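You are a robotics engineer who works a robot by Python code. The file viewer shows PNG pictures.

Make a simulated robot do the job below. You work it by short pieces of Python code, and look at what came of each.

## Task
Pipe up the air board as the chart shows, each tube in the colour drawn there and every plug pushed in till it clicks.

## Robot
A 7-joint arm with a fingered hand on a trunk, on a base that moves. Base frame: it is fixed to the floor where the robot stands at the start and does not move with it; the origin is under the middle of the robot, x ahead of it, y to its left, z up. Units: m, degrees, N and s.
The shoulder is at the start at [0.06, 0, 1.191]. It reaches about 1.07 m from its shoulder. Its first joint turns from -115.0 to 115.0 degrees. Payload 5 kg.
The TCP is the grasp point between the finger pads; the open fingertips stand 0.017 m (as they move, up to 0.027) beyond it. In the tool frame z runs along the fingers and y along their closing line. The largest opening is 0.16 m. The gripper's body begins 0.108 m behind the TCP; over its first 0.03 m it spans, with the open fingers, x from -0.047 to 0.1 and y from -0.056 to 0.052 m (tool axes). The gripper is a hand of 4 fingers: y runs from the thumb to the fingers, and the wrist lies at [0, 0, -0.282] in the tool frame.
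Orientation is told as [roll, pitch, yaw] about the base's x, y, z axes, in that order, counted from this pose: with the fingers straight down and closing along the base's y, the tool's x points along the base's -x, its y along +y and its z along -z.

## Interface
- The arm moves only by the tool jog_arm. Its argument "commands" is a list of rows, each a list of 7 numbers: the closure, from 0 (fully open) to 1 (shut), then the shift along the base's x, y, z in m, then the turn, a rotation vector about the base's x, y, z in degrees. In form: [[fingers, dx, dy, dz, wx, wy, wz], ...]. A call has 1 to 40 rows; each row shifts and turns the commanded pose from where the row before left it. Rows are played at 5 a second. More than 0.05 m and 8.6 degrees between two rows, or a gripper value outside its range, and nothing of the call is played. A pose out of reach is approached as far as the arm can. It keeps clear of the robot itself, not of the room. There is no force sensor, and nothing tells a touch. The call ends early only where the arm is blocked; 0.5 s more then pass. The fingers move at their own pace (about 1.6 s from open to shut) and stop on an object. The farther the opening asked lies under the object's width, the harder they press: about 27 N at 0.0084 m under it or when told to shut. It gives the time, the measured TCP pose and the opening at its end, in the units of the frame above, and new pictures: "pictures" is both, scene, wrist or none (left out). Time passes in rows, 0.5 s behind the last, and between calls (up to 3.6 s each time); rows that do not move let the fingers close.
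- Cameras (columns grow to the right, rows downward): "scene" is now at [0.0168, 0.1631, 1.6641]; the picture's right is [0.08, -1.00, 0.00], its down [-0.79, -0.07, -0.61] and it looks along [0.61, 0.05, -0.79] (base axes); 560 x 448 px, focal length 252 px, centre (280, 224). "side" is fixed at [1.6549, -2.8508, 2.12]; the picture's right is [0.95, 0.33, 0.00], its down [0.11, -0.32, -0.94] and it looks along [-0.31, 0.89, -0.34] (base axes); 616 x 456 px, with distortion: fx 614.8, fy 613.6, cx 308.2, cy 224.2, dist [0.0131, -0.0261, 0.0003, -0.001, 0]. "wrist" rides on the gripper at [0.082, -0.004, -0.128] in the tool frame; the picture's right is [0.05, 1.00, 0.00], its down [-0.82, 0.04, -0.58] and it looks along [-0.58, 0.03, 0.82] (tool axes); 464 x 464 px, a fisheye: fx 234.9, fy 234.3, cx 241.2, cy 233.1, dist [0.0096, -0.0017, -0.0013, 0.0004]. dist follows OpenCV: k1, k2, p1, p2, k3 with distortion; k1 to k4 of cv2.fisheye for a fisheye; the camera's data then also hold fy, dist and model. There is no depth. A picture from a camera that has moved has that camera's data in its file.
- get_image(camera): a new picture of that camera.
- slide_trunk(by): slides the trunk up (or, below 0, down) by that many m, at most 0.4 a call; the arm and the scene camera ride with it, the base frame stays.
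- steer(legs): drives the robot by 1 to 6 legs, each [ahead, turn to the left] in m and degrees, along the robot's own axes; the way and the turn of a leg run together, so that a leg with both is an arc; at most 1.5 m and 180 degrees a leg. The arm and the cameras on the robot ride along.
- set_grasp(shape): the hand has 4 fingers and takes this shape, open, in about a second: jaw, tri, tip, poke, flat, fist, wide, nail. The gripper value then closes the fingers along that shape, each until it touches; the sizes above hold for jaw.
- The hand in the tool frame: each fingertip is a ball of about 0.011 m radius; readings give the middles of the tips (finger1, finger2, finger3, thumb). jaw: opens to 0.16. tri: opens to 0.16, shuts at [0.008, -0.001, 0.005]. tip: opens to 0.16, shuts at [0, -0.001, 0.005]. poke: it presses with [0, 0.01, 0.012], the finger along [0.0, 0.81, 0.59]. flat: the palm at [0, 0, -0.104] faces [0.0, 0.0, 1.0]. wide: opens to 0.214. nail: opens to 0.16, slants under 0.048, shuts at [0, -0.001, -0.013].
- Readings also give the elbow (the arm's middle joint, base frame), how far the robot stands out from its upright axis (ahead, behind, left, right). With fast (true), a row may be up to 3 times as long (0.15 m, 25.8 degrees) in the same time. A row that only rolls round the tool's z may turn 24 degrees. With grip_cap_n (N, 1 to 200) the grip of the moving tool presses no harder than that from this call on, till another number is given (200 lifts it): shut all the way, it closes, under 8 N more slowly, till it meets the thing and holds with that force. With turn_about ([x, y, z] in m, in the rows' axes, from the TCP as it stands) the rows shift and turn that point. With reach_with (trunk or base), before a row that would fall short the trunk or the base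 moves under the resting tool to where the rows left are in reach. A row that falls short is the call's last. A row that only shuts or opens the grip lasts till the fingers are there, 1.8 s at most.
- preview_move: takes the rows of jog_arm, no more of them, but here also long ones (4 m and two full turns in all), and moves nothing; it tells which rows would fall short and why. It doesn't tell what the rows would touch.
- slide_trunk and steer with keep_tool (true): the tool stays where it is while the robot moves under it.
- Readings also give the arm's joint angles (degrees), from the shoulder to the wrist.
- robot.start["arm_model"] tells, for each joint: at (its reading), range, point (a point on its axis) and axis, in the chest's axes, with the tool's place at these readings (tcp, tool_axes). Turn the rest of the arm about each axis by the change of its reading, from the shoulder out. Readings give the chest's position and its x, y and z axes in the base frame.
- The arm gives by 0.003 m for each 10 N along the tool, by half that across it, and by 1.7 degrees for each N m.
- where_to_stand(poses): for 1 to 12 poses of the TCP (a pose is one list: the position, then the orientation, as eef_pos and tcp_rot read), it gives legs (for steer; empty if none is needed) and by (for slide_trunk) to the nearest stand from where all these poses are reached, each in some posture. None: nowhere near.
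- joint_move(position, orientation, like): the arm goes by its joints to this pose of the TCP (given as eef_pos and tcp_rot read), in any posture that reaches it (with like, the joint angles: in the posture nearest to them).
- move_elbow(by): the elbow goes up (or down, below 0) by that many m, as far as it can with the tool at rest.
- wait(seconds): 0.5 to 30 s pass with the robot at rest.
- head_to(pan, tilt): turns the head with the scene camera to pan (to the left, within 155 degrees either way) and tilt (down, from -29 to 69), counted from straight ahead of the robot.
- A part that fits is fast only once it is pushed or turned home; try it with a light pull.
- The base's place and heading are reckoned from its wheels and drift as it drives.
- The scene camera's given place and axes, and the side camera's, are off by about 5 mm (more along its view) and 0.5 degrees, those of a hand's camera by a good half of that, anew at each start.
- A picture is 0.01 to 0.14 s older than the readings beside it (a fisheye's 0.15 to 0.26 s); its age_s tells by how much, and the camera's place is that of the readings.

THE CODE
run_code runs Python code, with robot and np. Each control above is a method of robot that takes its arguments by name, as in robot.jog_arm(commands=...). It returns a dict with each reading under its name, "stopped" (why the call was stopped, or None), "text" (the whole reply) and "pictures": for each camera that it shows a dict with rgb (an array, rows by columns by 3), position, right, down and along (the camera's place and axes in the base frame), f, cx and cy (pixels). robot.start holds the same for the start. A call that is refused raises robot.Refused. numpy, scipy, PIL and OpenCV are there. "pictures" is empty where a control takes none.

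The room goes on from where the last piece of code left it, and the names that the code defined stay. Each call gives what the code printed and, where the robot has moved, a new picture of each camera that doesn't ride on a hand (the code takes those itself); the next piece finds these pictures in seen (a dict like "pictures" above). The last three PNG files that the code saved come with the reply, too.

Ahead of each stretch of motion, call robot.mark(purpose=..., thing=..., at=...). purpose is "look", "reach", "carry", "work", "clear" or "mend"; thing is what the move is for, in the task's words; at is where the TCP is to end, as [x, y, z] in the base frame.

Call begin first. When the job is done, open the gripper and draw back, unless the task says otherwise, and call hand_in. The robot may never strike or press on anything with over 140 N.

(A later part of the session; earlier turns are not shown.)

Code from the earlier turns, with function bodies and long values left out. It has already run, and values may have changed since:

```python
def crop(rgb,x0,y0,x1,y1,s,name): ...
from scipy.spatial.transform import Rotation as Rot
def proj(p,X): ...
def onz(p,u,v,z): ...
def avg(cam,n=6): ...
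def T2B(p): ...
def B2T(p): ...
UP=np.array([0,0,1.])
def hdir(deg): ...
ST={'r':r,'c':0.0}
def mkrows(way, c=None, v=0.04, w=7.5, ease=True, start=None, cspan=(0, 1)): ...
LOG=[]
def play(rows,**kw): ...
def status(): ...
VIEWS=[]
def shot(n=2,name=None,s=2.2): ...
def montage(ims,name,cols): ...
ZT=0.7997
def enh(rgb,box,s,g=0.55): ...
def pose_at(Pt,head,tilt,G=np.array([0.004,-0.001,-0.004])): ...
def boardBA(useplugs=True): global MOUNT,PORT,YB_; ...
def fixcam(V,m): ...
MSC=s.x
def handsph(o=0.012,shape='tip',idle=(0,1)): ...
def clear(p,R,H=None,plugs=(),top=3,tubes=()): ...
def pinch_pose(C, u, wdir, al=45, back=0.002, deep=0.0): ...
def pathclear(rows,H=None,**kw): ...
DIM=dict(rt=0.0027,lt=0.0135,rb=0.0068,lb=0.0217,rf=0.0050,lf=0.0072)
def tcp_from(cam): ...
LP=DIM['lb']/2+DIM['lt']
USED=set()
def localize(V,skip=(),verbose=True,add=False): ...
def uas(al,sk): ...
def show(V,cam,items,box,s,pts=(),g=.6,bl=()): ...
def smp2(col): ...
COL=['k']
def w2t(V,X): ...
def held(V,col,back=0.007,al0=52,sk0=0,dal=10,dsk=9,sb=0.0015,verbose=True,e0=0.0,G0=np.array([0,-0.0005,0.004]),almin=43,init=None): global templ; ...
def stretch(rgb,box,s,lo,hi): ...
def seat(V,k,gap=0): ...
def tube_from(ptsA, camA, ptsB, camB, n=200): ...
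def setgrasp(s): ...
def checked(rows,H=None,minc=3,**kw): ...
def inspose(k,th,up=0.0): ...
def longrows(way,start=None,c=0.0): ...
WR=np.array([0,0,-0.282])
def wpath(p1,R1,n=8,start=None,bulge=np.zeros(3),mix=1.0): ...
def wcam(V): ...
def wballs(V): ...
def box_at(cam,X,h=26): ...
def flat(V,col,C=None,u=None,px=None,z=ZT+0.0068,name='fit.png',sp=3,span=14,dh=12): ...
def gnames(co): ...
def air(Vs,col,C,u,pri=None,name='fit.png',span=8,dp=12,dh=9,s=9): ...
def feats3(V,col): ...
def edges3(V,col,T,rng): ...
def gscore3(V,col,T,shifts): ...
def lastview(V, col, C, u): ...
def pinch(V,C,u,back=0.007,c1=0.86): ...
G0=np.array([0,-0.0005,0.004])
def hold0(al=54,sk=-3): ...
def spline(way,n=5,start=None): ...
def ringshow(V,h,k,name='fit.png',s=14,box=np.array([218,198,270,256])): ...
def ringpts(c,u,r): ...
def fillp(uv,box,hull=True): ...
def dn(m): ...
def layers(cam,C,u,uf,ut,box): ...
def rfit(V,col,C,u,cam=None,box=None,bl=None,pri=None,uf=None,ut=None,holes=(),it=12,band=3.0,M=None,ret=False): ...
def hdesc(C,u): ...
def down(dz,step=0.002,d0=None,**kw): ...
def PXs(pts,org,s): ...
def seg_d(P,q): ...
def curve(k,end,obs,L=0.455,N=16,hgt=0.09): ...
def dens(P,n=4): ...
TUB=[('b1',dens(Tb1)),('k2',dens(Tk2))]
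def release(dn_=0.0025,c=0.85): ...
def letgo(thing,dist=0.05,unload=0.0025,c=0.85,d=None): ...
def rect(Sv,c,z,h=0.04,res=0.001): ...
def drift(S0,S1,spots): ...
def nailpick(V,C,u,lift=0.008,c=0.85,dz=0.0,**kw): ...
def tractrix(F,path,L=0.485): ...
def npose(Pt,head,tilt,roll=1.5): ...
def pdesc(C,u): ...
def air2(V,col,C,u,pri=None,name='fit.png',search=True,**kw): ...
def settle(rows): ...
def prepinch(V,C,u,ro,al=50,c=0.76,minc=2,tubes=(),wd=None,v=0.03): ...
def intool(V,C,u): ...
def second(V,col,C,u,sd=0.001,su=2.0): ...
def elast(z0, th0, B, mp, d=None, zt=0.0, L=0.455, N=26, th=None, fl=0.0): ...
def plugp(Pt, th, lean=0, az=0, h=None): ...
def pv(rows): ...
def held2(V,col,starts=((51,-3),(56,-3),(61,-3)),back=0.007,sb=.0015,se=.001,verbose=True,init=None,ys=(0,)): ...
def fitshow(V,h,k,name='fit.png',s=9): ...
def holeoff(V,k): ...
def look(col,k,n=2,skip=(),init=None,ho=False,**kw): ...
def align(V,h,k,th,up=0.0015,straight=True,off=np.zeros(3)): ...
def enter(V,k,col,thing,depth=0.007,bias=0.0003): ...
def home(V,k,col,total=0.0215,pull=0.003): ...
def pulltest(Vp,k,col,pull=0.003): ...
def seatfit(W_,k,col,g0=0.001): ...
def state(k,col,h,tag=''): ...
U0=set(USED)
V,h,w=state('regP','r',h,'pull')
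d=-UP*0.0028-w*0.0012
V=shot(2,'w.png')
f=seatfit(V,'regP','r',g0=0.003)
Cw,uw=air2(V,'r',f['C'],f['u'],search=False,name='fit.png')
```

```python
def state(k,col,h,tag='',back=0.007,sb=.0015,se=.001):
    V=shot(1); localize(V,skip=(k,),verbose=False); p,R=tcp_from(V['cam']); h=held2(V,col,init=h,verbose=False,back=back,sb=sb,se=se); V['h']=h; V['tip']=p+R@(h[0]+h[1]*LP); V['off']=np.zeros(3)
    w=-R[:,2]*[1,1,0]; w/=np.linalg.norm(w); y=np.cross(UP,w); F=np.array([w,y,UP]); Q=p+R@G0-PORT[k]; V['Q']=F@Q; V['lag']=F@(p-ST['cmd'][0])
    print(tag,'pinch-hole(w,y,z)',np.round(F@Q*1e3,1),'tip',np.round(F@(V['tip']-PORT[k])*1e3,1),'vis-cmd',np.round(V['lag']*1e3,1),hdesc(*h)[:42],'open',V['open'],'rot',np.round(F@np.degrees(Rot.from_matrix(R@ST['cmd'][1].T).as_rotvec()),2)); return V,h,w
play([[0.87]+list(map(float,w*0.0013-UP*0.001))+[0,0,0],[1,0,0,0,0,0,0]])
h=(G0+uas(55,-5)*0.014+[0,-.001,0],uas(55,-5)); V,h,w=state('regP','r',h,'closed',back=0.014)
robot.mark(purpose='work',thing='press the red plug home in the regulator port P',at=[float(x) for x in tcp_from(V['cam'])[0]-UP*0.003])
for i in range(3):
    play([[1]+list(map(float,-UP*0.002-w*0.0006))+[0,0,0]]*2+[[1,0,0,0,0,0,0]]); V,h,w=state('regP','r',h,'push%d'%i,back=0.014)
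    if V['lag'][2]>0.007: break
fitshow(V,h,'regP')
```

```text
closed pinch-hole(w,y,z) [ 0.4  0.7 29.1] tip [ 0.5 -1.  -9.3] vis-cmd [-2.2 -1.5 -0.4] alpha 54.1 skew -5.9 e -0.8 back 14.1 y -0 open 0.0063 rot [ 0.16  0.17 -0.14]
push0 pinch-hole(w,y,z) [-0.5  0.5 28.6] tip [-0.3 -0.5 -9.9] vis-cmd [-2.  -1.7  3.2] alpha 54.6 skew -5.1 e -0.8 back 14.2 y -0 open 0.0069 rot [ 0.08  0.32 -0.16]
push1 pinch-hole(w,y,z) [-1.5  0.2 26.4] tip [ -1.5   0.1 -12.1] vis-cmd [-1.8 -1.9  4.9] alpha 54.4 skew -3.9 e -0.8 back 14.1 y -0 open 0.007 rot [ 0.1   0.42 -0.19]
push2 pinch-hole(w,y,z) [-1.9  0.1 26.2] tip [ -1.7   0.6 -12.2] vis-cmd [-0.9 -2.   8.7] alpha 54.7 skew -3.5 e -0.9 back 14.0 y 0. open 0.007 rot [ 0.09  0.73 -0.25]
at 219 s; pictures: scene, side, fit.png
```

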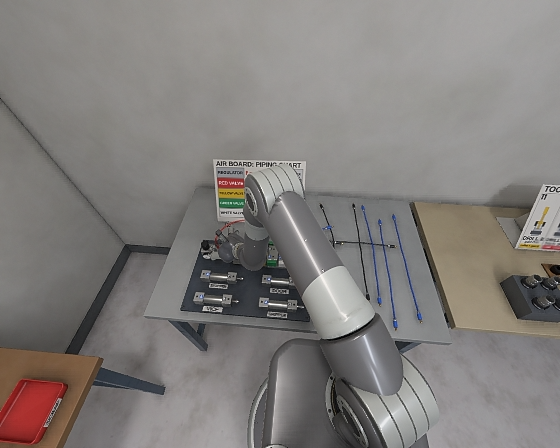

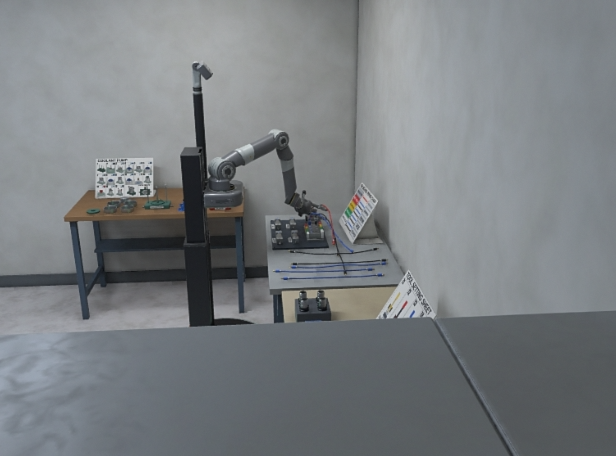

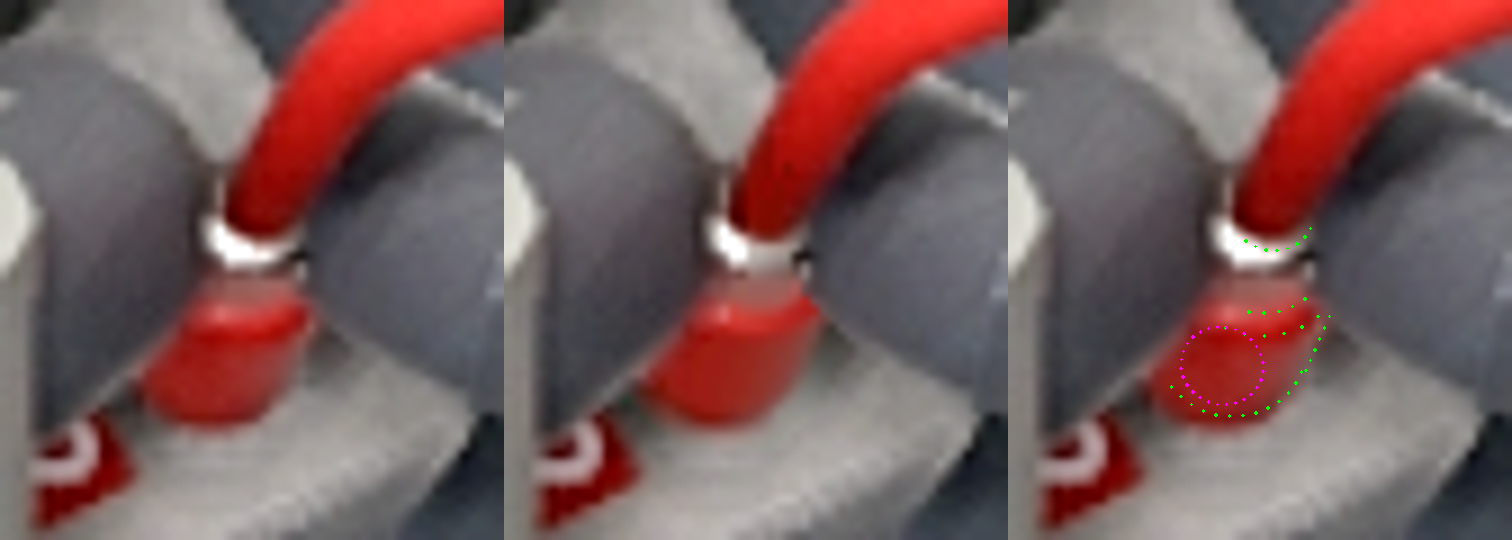

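```python
Q0=V['Q'].copy()
d=UP*0.0095+w*0.003
play([[1]+list(map(float,d*f))+[0,0,0] for f in (.55,.45)]+[[1,0,0,0,0,0,0]]); V,h,w=state('regP','r',h,'neutral',back=0.014); Vn=V
play([[1]+list(map(float,UP*0.002+w*0.0006))+[0,0,0]]*3+[[1,0,0,0,0,0,0]]); V,h,w=state('regP','r',h,'pull',back=0.014)
montage([enh(W_['rgb'],(216,196,272,256),9,.6) for W_ in (VIEWS[-3],Vn,V)],'fit.png',3)
```

```text
neutral pinch-hole(w,y,z) [-0.6  0.3 26.8] tip [ -1.    0.3 -11.8] vis-cmd [-2.7 -1.9 -0.1] alpha 53.4 skew -3.5 e -0.9 back 14.2 y -0 open 0.0069 rot [ 0.13  0.17 -0.08]
pull pinch-hole(w,y,z) [ 1.4  0.3 28.1] tip [  0.1  -0.8 -10.4] vis-cmd [-2.5 -1.9 -4.9] alpha 51.1 skew -4.1 e -1.3 back 14.1 y -1 open 0.0067 rot [ 0.15 -0.13 -0.12]
at 221 s; pictures: scene, side, fit.png
```

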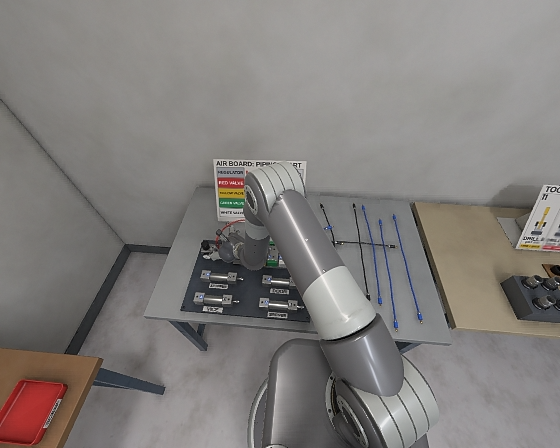

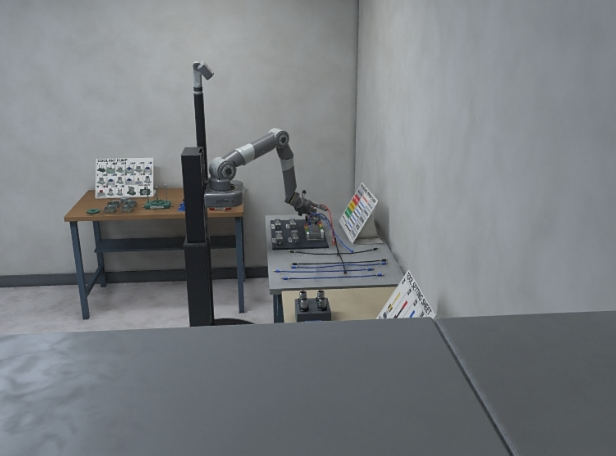

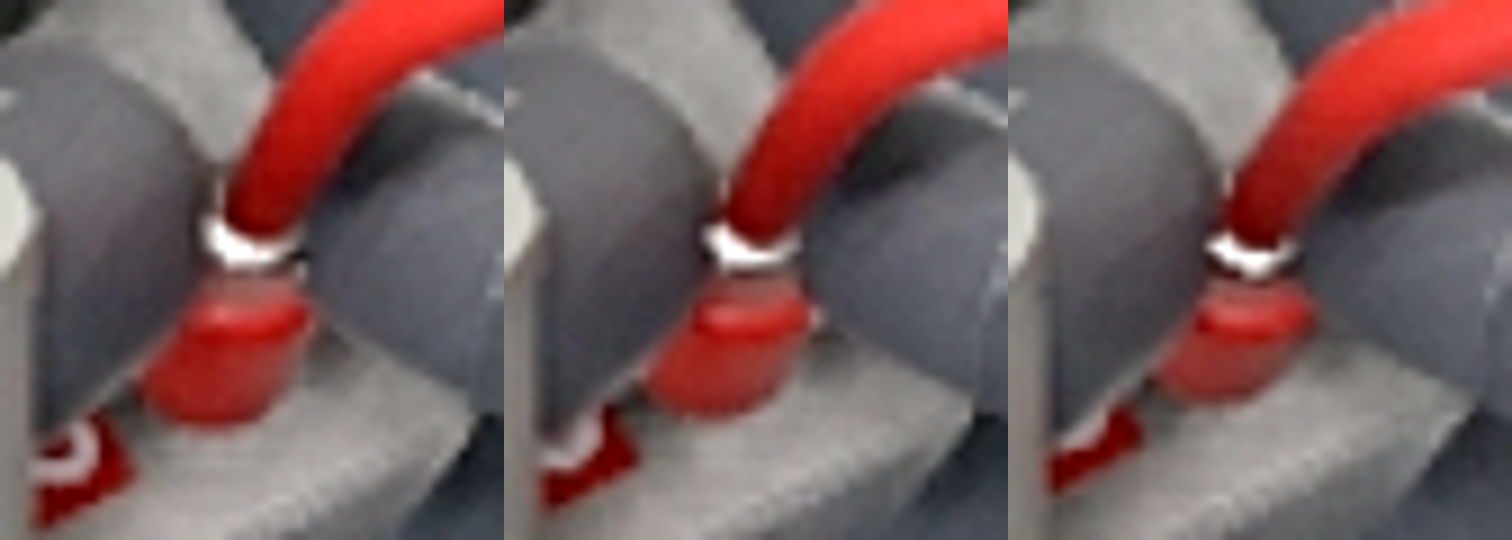

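```python
Va=V
play([[1,0,0,0.0015,0,0,0]]*2+[[1,0,0,0,0,0,0]]); V,h,w=state('regP','r',h,'pull2',back=0.014)
montage([enh(W_['rgb'],(216,196,272,256),9,.6) for W_ in (Vn,Va,V)],'fit.png',3)
```

```text
pull2 pinch-hole(w,y,z) [ 0.4  0.4 33.5] tip [ 0.5 -1.3 -5. ] vis-cmd [-3.4 -1.8 -2.4] alpha 53.3 skew -6.5 e -1.2 back 14.2 y -0 open 0.0068 rot [ 0.19  0.16 -0.13]
at 222 s; pictures: scene, side, fit.png
```

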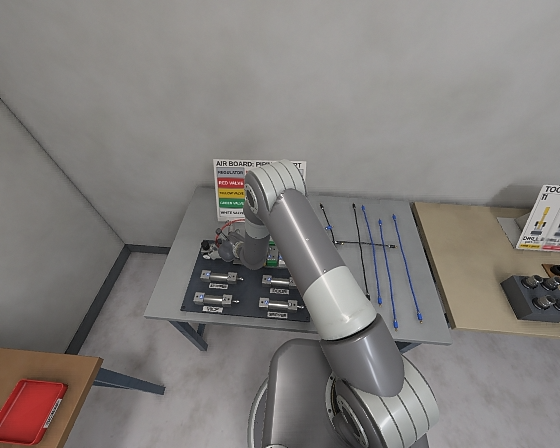

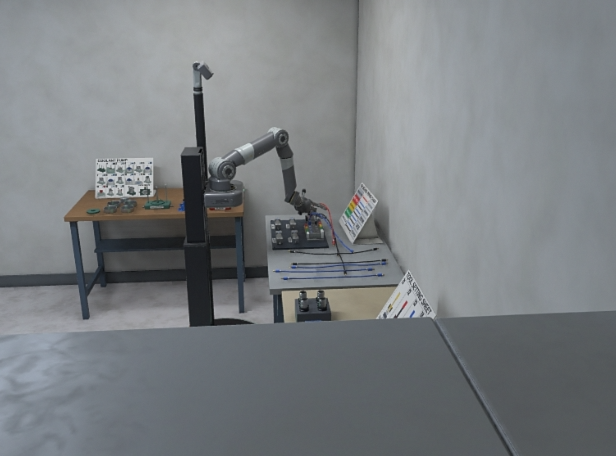

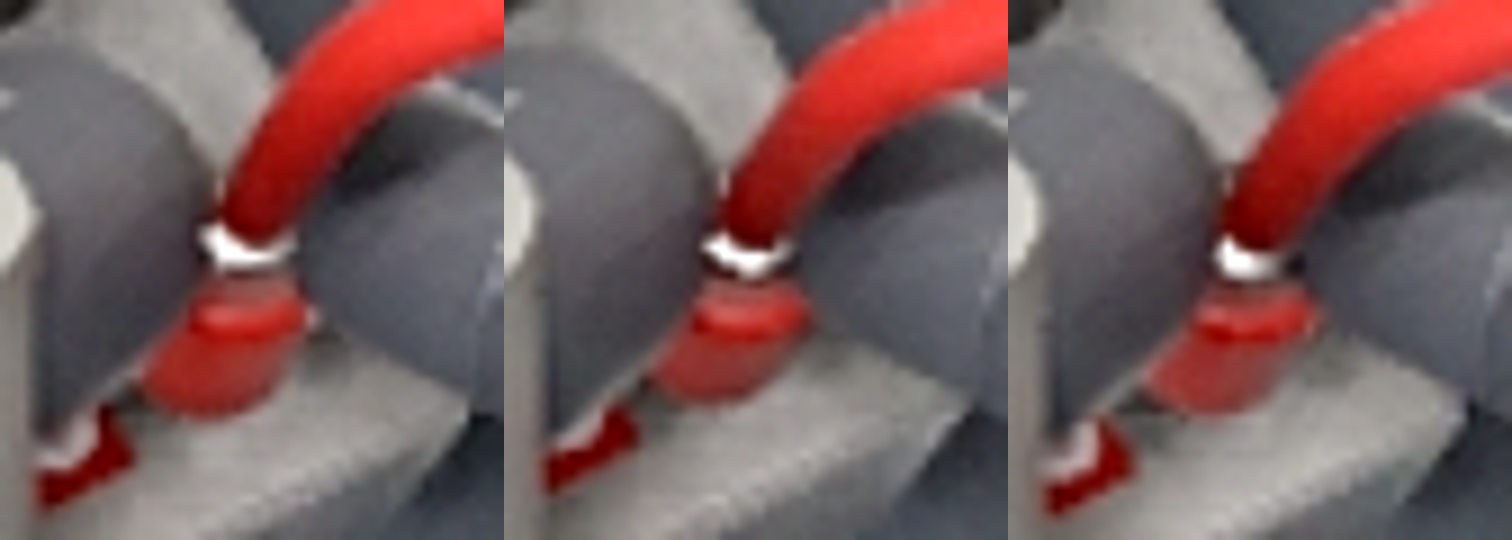

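```python
robot.mark(purpose='work',thing='press the red plug home in the regulator port P',at=[float(x) for x in tcp_from(V['cam'])[0]-UP*0.007])
play([[1]+list(map(float,-UP*0.003-w*0.0001))+[0,0,0]]*6+[[1,0,0,0,0,0,0]]); V,h,w=state('regP','r',h,'push',back=0.014); Va=V
play([[1]+list(map(float,-UP*0.0028-w*0.0005))+[0,0,0]]*2+[[1,0,0,0,0,0,0]]); V,h,w=state('regP','r',h,'hard',back=0.014)
montage([enh(W_['rgb'],(216,196,272,256),9,.6) for W_ in (Vn,Va,V)],'fit.png',3)
```

```text
push pinch-hole(w,y,z) [-0.4  0.1 27. ] tip [ -1.4  -1.7 -11.3] vis-cmd [-3.6 -2.1  9. ] alpha 53.2 skew -6.3 e -0.9 back 14.0 y -0 open 0.007 rot [-0.01  1.01 -0.17]
hard pinch-hole(w,y,z) [-1.  -0.1 26.4] tip [ -1.7  -2.2 -11.9] vis-cmd [-3.2 -2.3 14. ] alpha 53.7 skew -6.4 e -1.0 back 14.1 y -0 open 0.0072 rot [ 0.03  1.19 -0.2 ]
at 224 s; pictures: scene, side, fit.png
```

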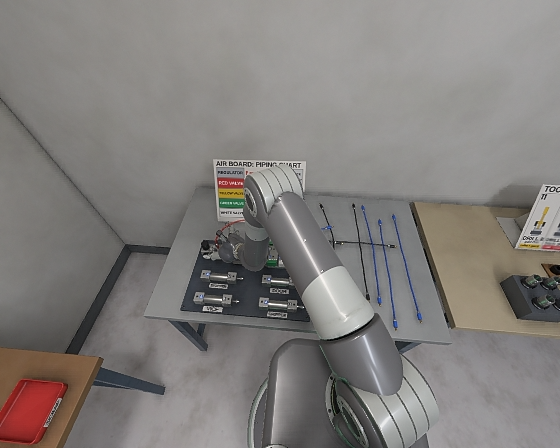

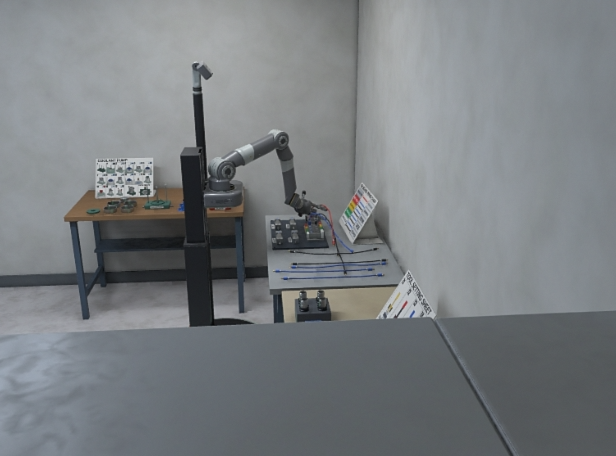

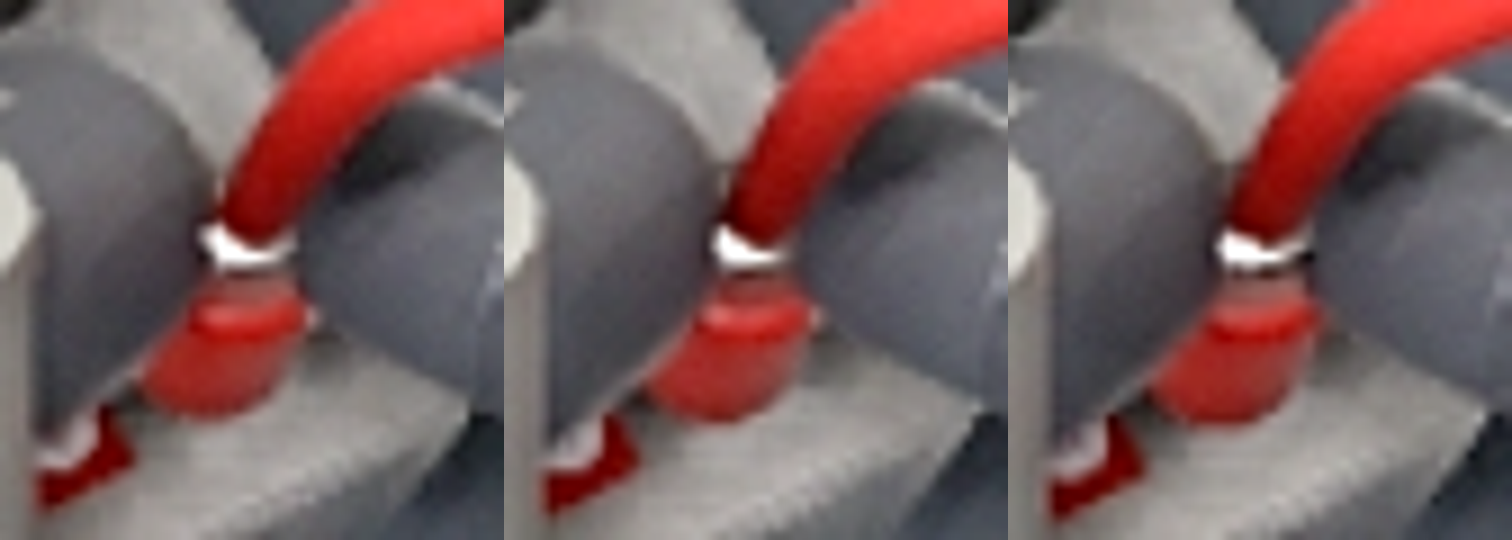

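```python
d=UP*0.0163+w*0.0012
play([[1]+list(map(float,d*f))+[0,0,0] for f in (.45,.35,.2)]+[[1,0,0,0,0,0,0]]); V,h,w=state('regP','r',h,'light pull',back=0.014)
USED.add('regP')
p,R=ST['cmd']; p1=p-UP*0.0015-R[:,2]*0.03
way=spline([(p1+T2B([-0.05,-0.015,0.04]),R),pose_at([0.60,0.28,1.0],243,-45),pose_at([0.64,0.14,0.975],228,-32)],start=(p1,R))
ST0=ST['cmd']; ST['cmd']=(p1,R); rows=mkrows(way,v=0.04); print(pathclear(rows,H=handsph(0.024),plugs=USED,tubes=TUB)); ST['cmd']=ST0
print(pv([[1]+list(map(float,p1-p))+[0,0,0]]+rows))
```

```text
light pull pinch-hole(w,y,z) [ 0.6  0.4 27.8] tip [  0.3  -0.9 -11.5] vis-cmd [-2.8 -1.8 -0.8] alpha 54.1 skew -5.5 e -0.5 back 15.0 y -0 open 0.007 rot [ 0.06  0.26 -0.19]
((9.4, 'plug RB', 'f31'), 0)
every row is in reach
at 225 s; pictures: scene, side
```

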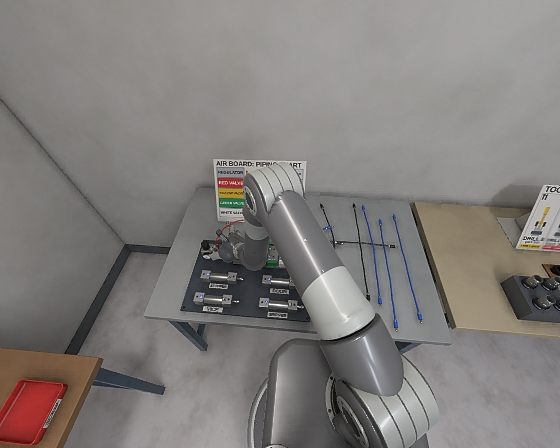

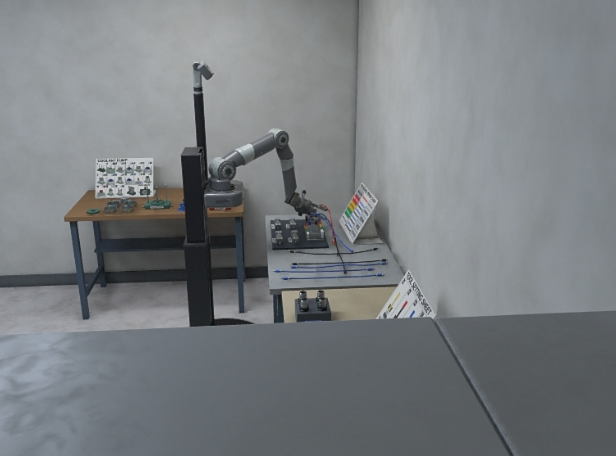

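```python
p,R=ST['cmd']; p1=p+w*0.024+UP*0.012
robot.mark(purpose='clear',thing='red plug in the regulator port P',at=[float(x) for x in p1+T2B([-0.06,0,0.02])])
way=spline([(p1,R),(p1+T2B([-0.06,0.0,0.02]),R)])
rows=[[1,0,0,-0.0005,0,0,0],[0.82,0,0,0,0,0,0]]; ST['c']=0.82; r2=mkrows(way,v=0.025); print(pathclear(r2,H=handsph(0.028,idle=(0,)),plugs=USED,tubes=TUB))
play(rows+r2); status()
robot.mark(purpose='reach',thing='free plug of the red tube',at=[float(x) for x in T2B([0.775,0.07,0.83])])
way=spline([pose_at([0.585,0.31,0.99],248,-46),pose_at([0.635,0.13,0.975],226,-30)])
rows=settle(mkrows(way,v=0.04))
if checked(rows,H=handsph(0.028,idle=(0,)),plugs=USED,tubes=TUB):
    play(rows); status(); V=shot(2,'w.png'); Sc=avg('scene',4); Sd=avg('side',4); crop(Sc['rgb'],180,180,400,330,6,'sc.png'); crop(Sd['rgb'],270,170,390,280,10,'sd.png')
```

```text
((1.1, 'plug RA', 'f3k2'), 2)
t 227.9 tcp [0.3977 0.6427 0.919 ] T [0.6172 0.4362 0.919 ] rot [7.9, 55.0, -91.6] open 0.0292 | meas-cmd mm [-1.6  0.5 -0.8] deg [ 0.03 -0.51 -0.35] q [-36.9, 58.6, 2.7, 119.0, 146.9, 61.3, -113.7]
rows 11 clear ((-7.4, 'b1', 'f30'), 1) every row is in reach
at 228 s; pictures: scene, side
```

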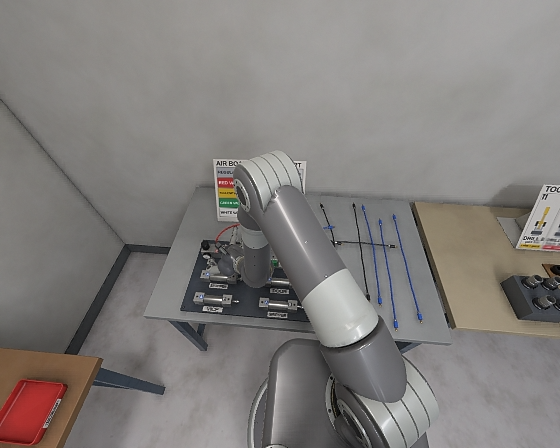

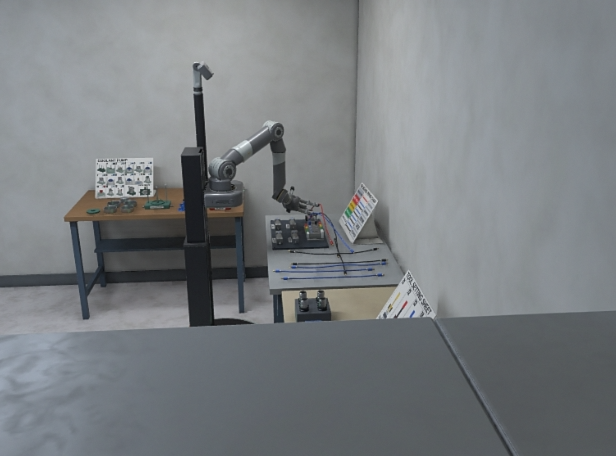

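```python
Vr=shot(2); localize(Vr); f=seatfit(Vr,'regP','r'); print('regP gap',np.round(B2T(f['C']-PORT['regP']-UP*DIM['lb']/2)*1e3,1)); COL[0]='r'
show(Vr,Vr['cam'],[(PORT['regP']+UP*DIM['lb']/2,-UP)],f['box'],12,g=.6).save('fit.png')
way=spline([pose_at([0.575,0.405,0.975],254,-50),pose_at([0.575,0.28,1.005],243,-42),pose_at([0.635,0.13,0.975],226,-30)])
rows=settle(mkrows(way,v=0.04))
if checked(rows,H=handsph(0.028,idle=(0,)),plugs=USED,tubes=TUB):
    play(rows); status(); V=shot(2,'w.png'); Sc=avg('scene',4); Sd=avg('side',4); crop(Sc['rgb'],180,180,400,330,6,'sc.png')
```

```text
loc {'stB': [-0.1, 0.0], 'viA': [0.0, -0.0]} dv [-0.89  0.65 -0.38 -0.03  0.02 -0.11]
regP gap [ 0.4 -0.6  0.3]
rows 12 clear ((8.9, 'plug RA', 'f3k1'), 0) every row is in reach
t 231.4 tcp [0.5331 0.3678 0.9704] T [0.6344 0.1303 0.9704] rot [0.2, 30.1, -133.8] open 0.0289 | meas-cmd mm [-0.3  1.8  0.9] deg [-0.05 -0.19  0.1 ] q [-31.4, 35.9, -16.7, 138.1, 146.5, 29.7, -73.7]
at 231 s; pictures: scene, side, fit.png, w.png, sc.png
```

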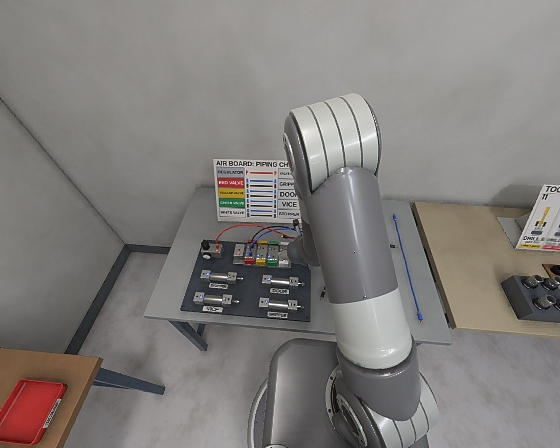

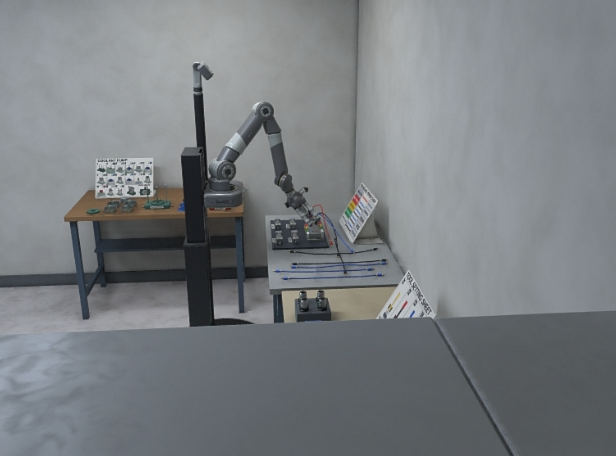

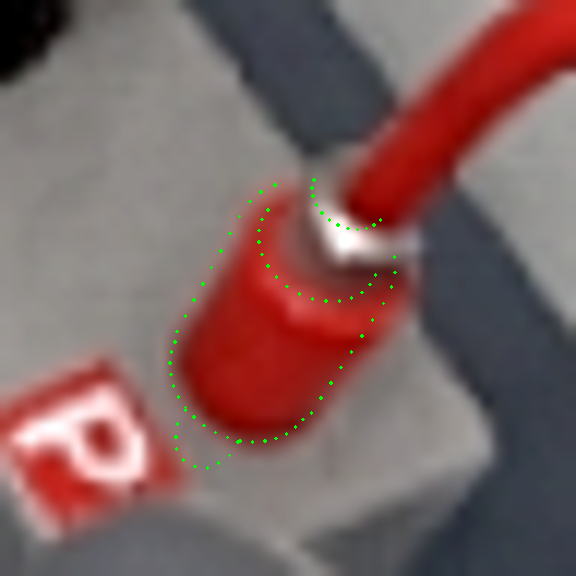

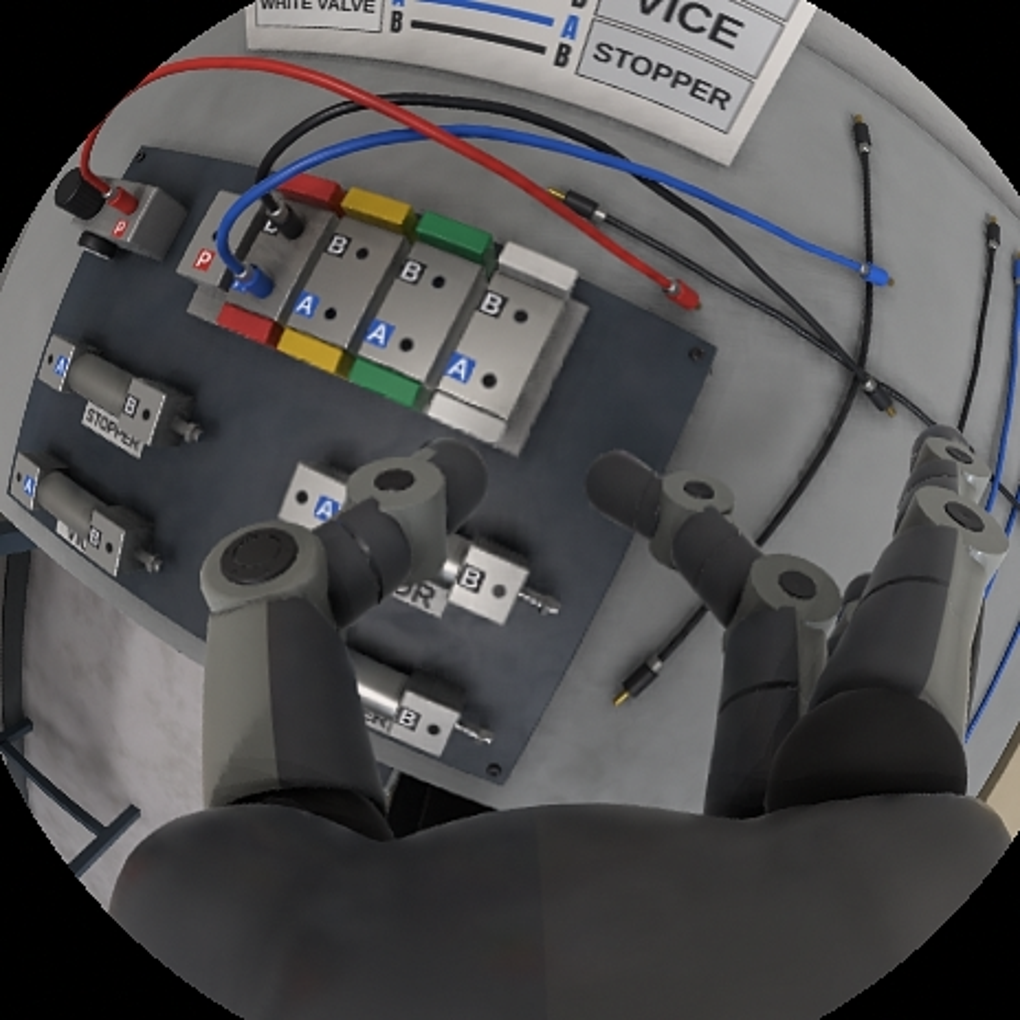

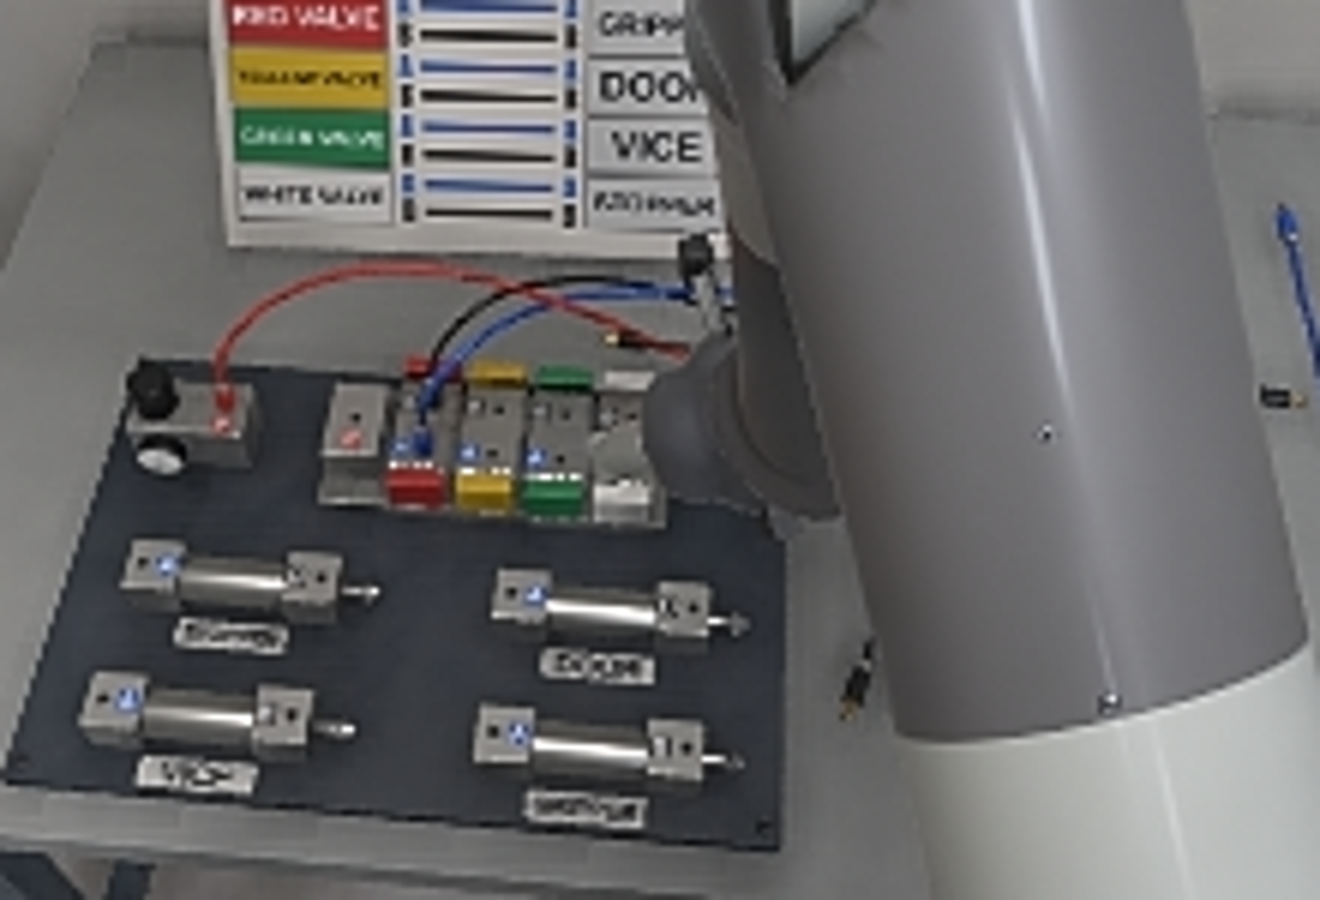

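```python
localize(V); ims=[]
def seatfit2(W_,k,col):
    # lean free about a pivot 6 mm down the hole
    cam=W_['cam']; piv=PORT[k]-UP*0.006
    def pri(c,v):
        t=(c-piv)[2]/-v[2]; return np.r_[(c+v*t-piv)[:2]/.0001,np.degrees(v[:2])/1.5]
    f=rfit(W_,col,PORT[k]+UP*(DIM['lb']/2+.001),-UP,cam=cam,bl=wballs(W_),pri=pri,box=box_at(cam,PORT[k]+UP*.015,22),band=2.5)
    print(k,'gap %.1f'%((f['C']-PORT[k])[2]*1e3-10.85),'lean',np.round(np.degrees(B2T(-f['u'])[:2]),1),'cost %.0f'%f['cost']); return f
for k,col in (('RA','b'),('RB','k'),('regP','r')):
    f=seatfit2(V,k,col); COL[0]=col; ims.append(show(V,V['cam'],[(PORT[k]+UP*DIM['lb']/2,-UP)],f['box'],11,g=.6))
montage(ims,'z.png',3)
cam=V['cam']; tip=onz(cam,698/2.2-.3,307/2.2-.3,ZT+0.002); print('tip',B2T(tip))
u_=hdir(298)*np.cos(.7)-UP*np.sin(.7)
Cf,uf=air2(V,'r',tip-u_*LP,u_,pri=lambda c,v:[((c+v*LP)[2]-ZT-0.002)/.0003],dp=20,dh=15,span=3)
print('side',(proj(Sd,Cf)-(270,170)+.5)*10); crop(Sd['rgb'],270,170,390,280,10,'sd.png')
```

```text
loc {'YB': [0.1, -0.0], 'YA': [-0.0, 0.0], 'GB': [0.1, -0.0], 'GA': [0.0, 0.0], 'WB': [-0.0, 0.1], 'WA': [-0.1, -0.0], 'stB': [-0.1, -0.0], 'viB': [-0.0, -0.0], 'doA': [-0.3, -0.0], 'doB': [0.1, 0.1], 'grB': [0.2, -0.1]} dv [-0.72 -1.25  0.22  0.11  0.1  -0.01]
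RA gap -0.8 lean [1.7 0.2] cost 450
RB gap 0.4 lean [ 1.1 -0.2] cost 464
regP gap -1.7 lean [0.6 0.3] cost 429
tip [0.7868 0.0769 0.8017]
air: T [0.7789 0.0936 0.8238] head 314.5 pitch 44.2 score 43 rms 0.36 n 83 [3.4 0.3 6.7 0.9 1.1]
air2: T [0.781  0.0926 0.819 ] head 314.5 pitch 45.3 cost 161 n 321 dist 0.3374
side [619.8804 697.3775]
at 231 s; pictures: z.png, fit.png, sd.png
```

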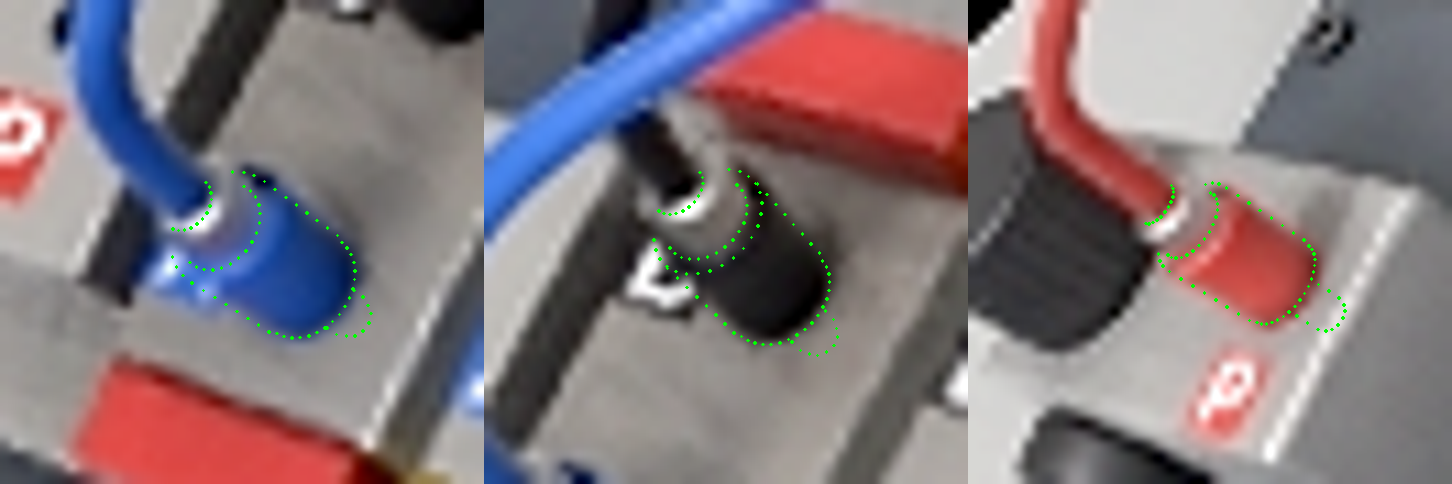

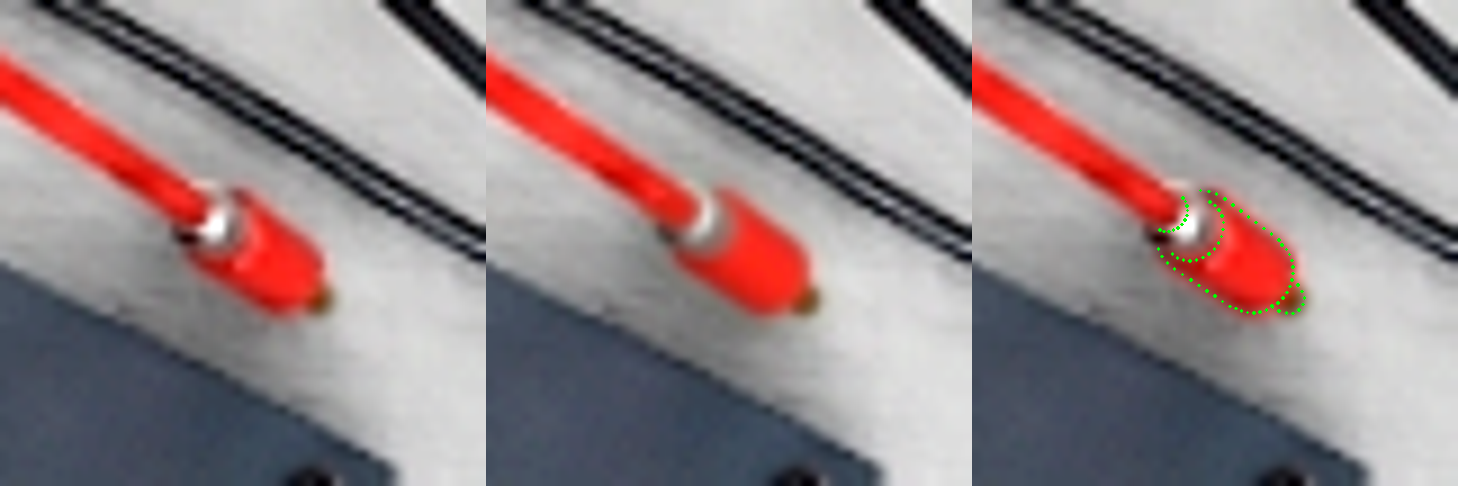

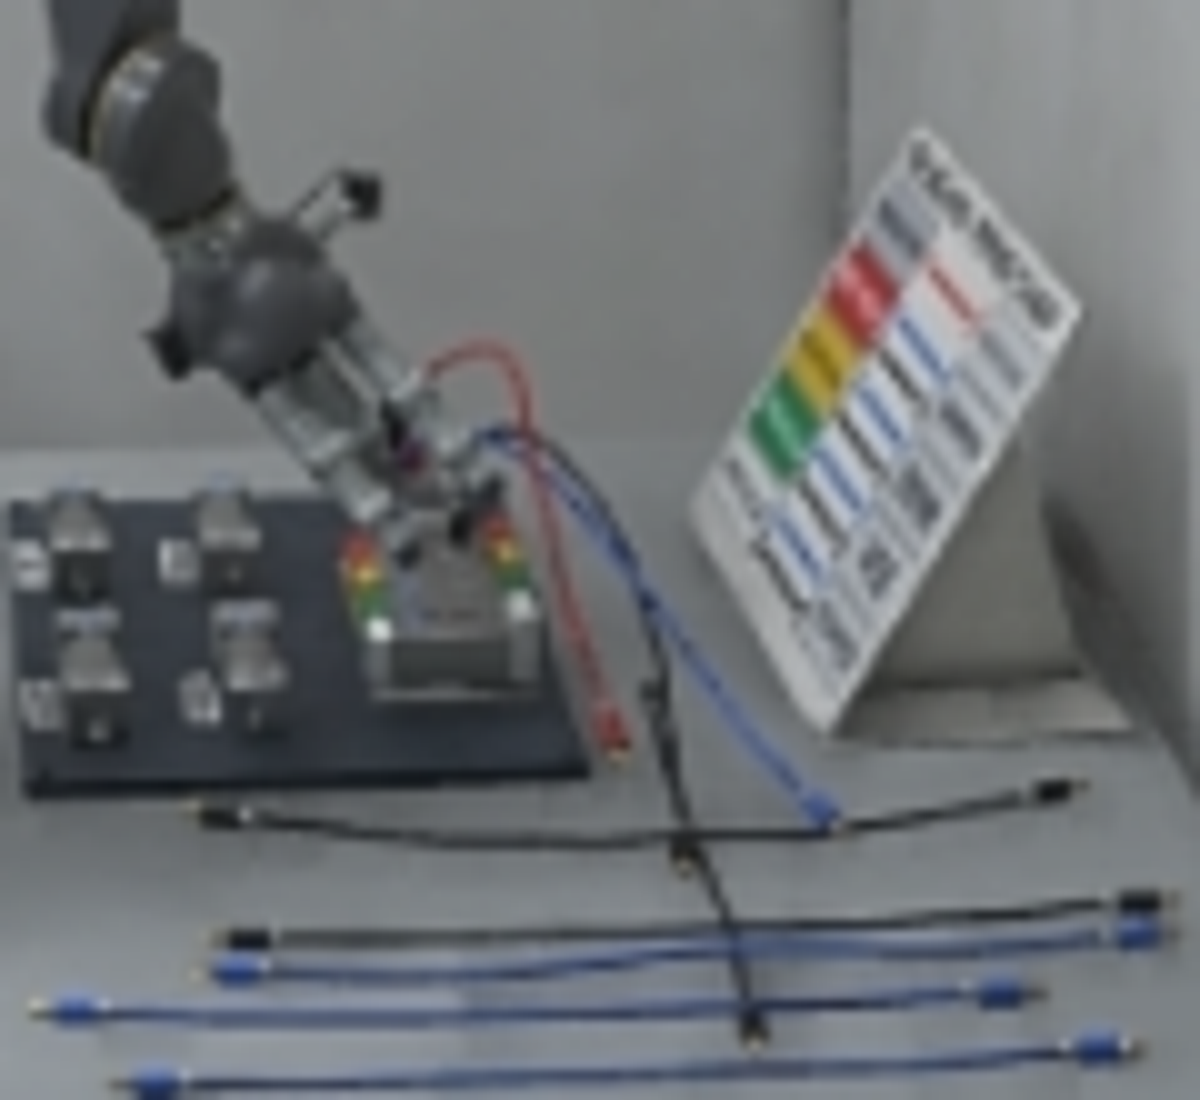

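```python
cSc=fixcam(Sc,MSC); cW_=V['cam']
def SD(pts,org=(270,170),s=10): return [(x+.75,y-3.0) for x,y in PXs(pts,org,s)]
def WP(pts): return PXs(pts,(0,0),2.2)
Tk2=curve('RB',onz(cW_,*WP([(880,398)])[0],0.809),[(cW_,WP([(263,170),(285,138),(340,108),(420,96),(500,105),(580,135),(650,178),(720,235),(790,300),(850,365),(870,385)]),.7),(Sd,SD([(500,432),(550,450),(600,510),(640,590),(665,700),(680,800)]),.8),(cSc,PXs([(432,365),(460,322),(510,290),(580,279),(660,288)],(180,180),6),.5)])
Tb1=curve('RA',onz(cW_,*WP([(877,274)])[0],0.809),[(cW_,WP([(222,240),(235,205),(290,170),(370,142),(460,130),(550,143),(640,172),(730,210),(810,247),(862,268)]),.7),(Sd,SD([(490,435),(540,465),(610,540),(680,630),(750,720)]),.8),(cSc,PXs([(432,385),(480,335),(540,303),(620,292),(720,295)],(180,180),6),.5)])
Tr=curve('regP',Cf,[(cW_,WP([(85,165),(100,125),(160,72),(220,62),(300,77),(400,113),(500,170),(600,237),(668,286)]),.7),(Sd,SD([(430,372),(460,350),(500,350),(520,390),(535,470),(560,570),(590,670)]),.8),(cSc,PXs([(225,345),(270,298),(340,272),(420,268),(500,283),(580,315),(650,342),(690,352)],(180,180),6),.5)])
for P_ in (Tk2,Tb1,Tr): print(np.round(B2T(P_)[::2],3).T)
def ground(cam,px,z=0.804): return dens(np.array([onz(cam,*q,z) for q in px]),8)
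Tkx=ground(cW_,WP([(555,194),(600,215),(700,268),(790,322),(860,375),(930,425)])); Tk1=ground(cW_,WP([(618,700),(655,665),(720,592),(790,502),(845,420),(867,340),(868,250),(862,125)]))
print(np.round(B2T(Tkx)[::8],3).T)
TUB=[('b1',dens(Tb1)),('k2',dens(Tk2)),('kx',Tkx),('k1',Tk1)]
for ro in range(-90,91,15):
    for al in (44,52):
        p,R=pinch_pose(Cf,uf,Rot.from_rotvec(uf*np.radians(ro)).apply(UP),al,0.008); print(ro,al,'wrist',np.round(B2T(p+R@WR),2),clear(p,R,handsph(0.03),tubes=TUB+[('red',dens(Tr)[:-6])],top=4))
```

```text
[[ 0.709  0.723  0.755  0.78   0.794  0.802  0.806  0.806  0.803]
 [ 0.315  0.296  0.249  0.198  0.148  0.097  0.042 -0.014 -0.073]
 [ 0.886  0.938  0.948  0.931  0.901  0.871  0.845  0.824  0.81 ]]
[[ 0.671  0.691  0.728  0.764  0.79   0.812  0.837  0.863  0.892]
 [ 0.314  0.298  0.255  0.209  0.16   0.11   0.059  0.01  -0.038]
 [ 0.886  0.936  0.944  0.93   0.906  0.88   0.857  0.833  0.81 ]]
[[0.693 0.708 0.734 0.745 0.748 0.751 0.757 0.768 0.779]
 [0.462 0.441 0.395 0.338 0.28  0.227 0.179 0.134 0.094]
 [0.886 0.935 0.959 0.968 0.957 0.931 0.897 0.862 0.82 ]]
[[ 0.816  0.815  0.813  0.813  0.81   0.814]
 [ 0.195  0.162  0.087  0.013 -0.055 -0.137]
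 [ 0.804  0.804  0.804  0.804  0.804  0.804]]
-90 44 wrist [0.91 0.31 0.97] [(-79.5, 'table', 'f30'), (-45.7, 'plate', 'f10'), (-28.7, 'mani', 'f10'), (-20.9, 'k2', 'cam')]
-90 52 wrist [0.94 0.3  0.95] [(-82.9, 'table', 'f30'), (-43.4, 'plate', 'f10'), (-27.2, 'chart4', 'wrist'), (-26.4, 'mani', 'f10')]
-75 44 wrist [0.92 0.27 1.01] [(-70.2, 'table', 'f30'), (-22.3, 'plate', 'f10'), (-12.9, 'k2', 'cam'), (-7.1, 'b1', 'cam')]
-75 52 wrist [0.95 0.26 0.99] [(-73.8, 'table', 'f30'), (-19.8, 'plate', 'f10'), (-12.3, 'chart5', 'wrist'), (-8.4, 'k2', 'thk1')]
-60 44 wrist [0.91 0.23 1.04] [(-55.5, 'table', 'f30'), (-4.9, 'k2', 'cam'), (-0.9, 'b1', 'cam'), (-0.3, 'kx', 'f2k1')]
-60 52 wrist [0.95 0.21 1.03] [(-59.3, 'table', 'f30'), (-2.6, 'kx', 'f2k1'), (1.2, 'k2', 'thk1'), (5.0, 'plate', 'f10')]
-45 44 wrist [0.89 0.19 1.07] [(-38.9, 'table', 'f30'), (-7.3, 'kx', 'f1k1'), (3.0, 'chart0', 'f3k1'), (3.7, 'k2', 'cam')]
-45 52 wrist [0.92 0.17 1.06] [(-42.5, 'table', 'f30'), (-9.8, 'kx', 'f1k1'), (0.1, 'chart0', 'f3k2'), (10.5, 'k2', 'cam')]
-30 44 wrist [0.86 0.16 1.09] [(-22.3, 'table', 'f30'), (-15.8, 'chart0', 'f30'), (-6.9, 'kx', 'f10'), (4.2, 'chart1', 'f30')]
-30 52 wrist [0.89 0.13 1.09] [(-26.2, 'table', 'f30'), (-16.1, 'chart0', 'f30'), (-4.6, 'kx', 'f10'), (3.9, 'chart1', 'f30')]
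-15 44 wrist [0.82 0.12 1.11] [(-19.7, 'chart0', 'f30'), (-8.4, 'chart1', 'f30'), (-4.3, 'table', 'f30'), (3.6, 'plate', 'thn')]
-15 52 wrist [0.85 0.09 1.1 ] [(-24.0, 'chart0', 'f30'), (-9.0, 'chart1', 'f30'), (-8.4, 'table', 'f30'), (3.0, 'plate', 'thn')]
0 44 wrist [0.78 0.1  1.11] [(-12.7, 'chart1', 'f30'), (-7.7, 'chart0', 'f30'), (-2.3, 'plate', 'thn'), (4.1, 'b1', 'f21')]
0 52 wrist [0.79 0.06 1.11] [(-13.6, 'chart1', 'f30'), (-7.7, 'chart0', 'f30'), (-2.8, 'plate', 'thn'), (2.7, 'b1', 'f21')]
15 44 wrist [0.73 0.09 1.11] [(-7.8, 'b1', 'f21'), (-7.7, 'plate', 'thn'), (-1.6, 'chart1', 'f30'), (3.3, 'k2', 'f21')]
15 52 wrist [0.74 0.05 1.1 ] [(-10.3, 'b1', 'f21'), (-8.2, 'plate', 'thn'), (-3.5, 'chart1', 'f30'), (2.4, 'chart0', 'f30')]
30 44 wrist [0.68 0.08 1.09] [(-8.8, 'b1', 'f21'), (-8.5, 'plate', 'thn'), (-5.1, 'k2', 'f21'), (-1.2, 'table', 'thn')]
30 52 wrist [0.68 0.04 1.09] [(-8.8, 'plate', 'thn'), (-6.2, 'b1', 'f21'), (-6.1, 'k2', 'f21'), (-1.6, 'table', 'thn')]
45 44 wrist [0.63 0.09 1.07] [(-11.8, 'plate', 'th0'), (-10.6, 'k2', 'f2k1'), (-5.0, 'table', 'thn'), (2.6, 'b1', 'f21')]
45 52 wrist [0.63 0.05 1.06] [(-11.9, 'plate', 'th0'), (-10.9, 'k2', 'f21'), (-5.2, 'table', 'thn'), (4.3, 'b1', 'f2k1')]
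60 44 wrist [0.59 0.1  1.04] [(-15.0, 'plate', 'th0'), (-7.9, 'k2', 'f2k1'), (-7.5, 'table', 'thn'), (-0.8, 'mani', 'thk2')]
60 52 wrist [0.58 0.07 1.03] [(-15.0, 'plate', 'th0'), (-7.4, 'table', 'thn'), (-6.4, 'k2', 'f2k1'), (5.8, 'mani', 'thk2')]
75 44 wrist [0.56 0.13 1.01] [(-15.9, 'mani', 'thk2'), (-15.5, 'plate', 'th0'), (-8.7, 'valves', 'thk2'), (-8.6, 'table', 'thn')]
75 52 wrist [0.55 0.09 0.99] [(-15.8, 'plate', 'th0'), (-9.2, 'mani', 'thk2'), (-8.2, 'table', 'thn'), (-2.0, 'valves', 'thk2')]
90 44 wrist [0.54 0.16 0.97] [(-27.3, 'mani', 'thk2'), (-21.6, 'valves', 'thk2'), (-17.2, 'plate', 'thk2'), (-9.1, 'fcaps', 'palm')]
90 52 wrist [0.52 0.13 0.95] [(-23.0, 'mani', 'thk2'), (-21.9, 'plate', 'thk2'), (-15.8, 'valves', 'thk2'), (-10.6, 'table', 'thk2')]
at 231 s; pictures: none, as the robot has not moved
```

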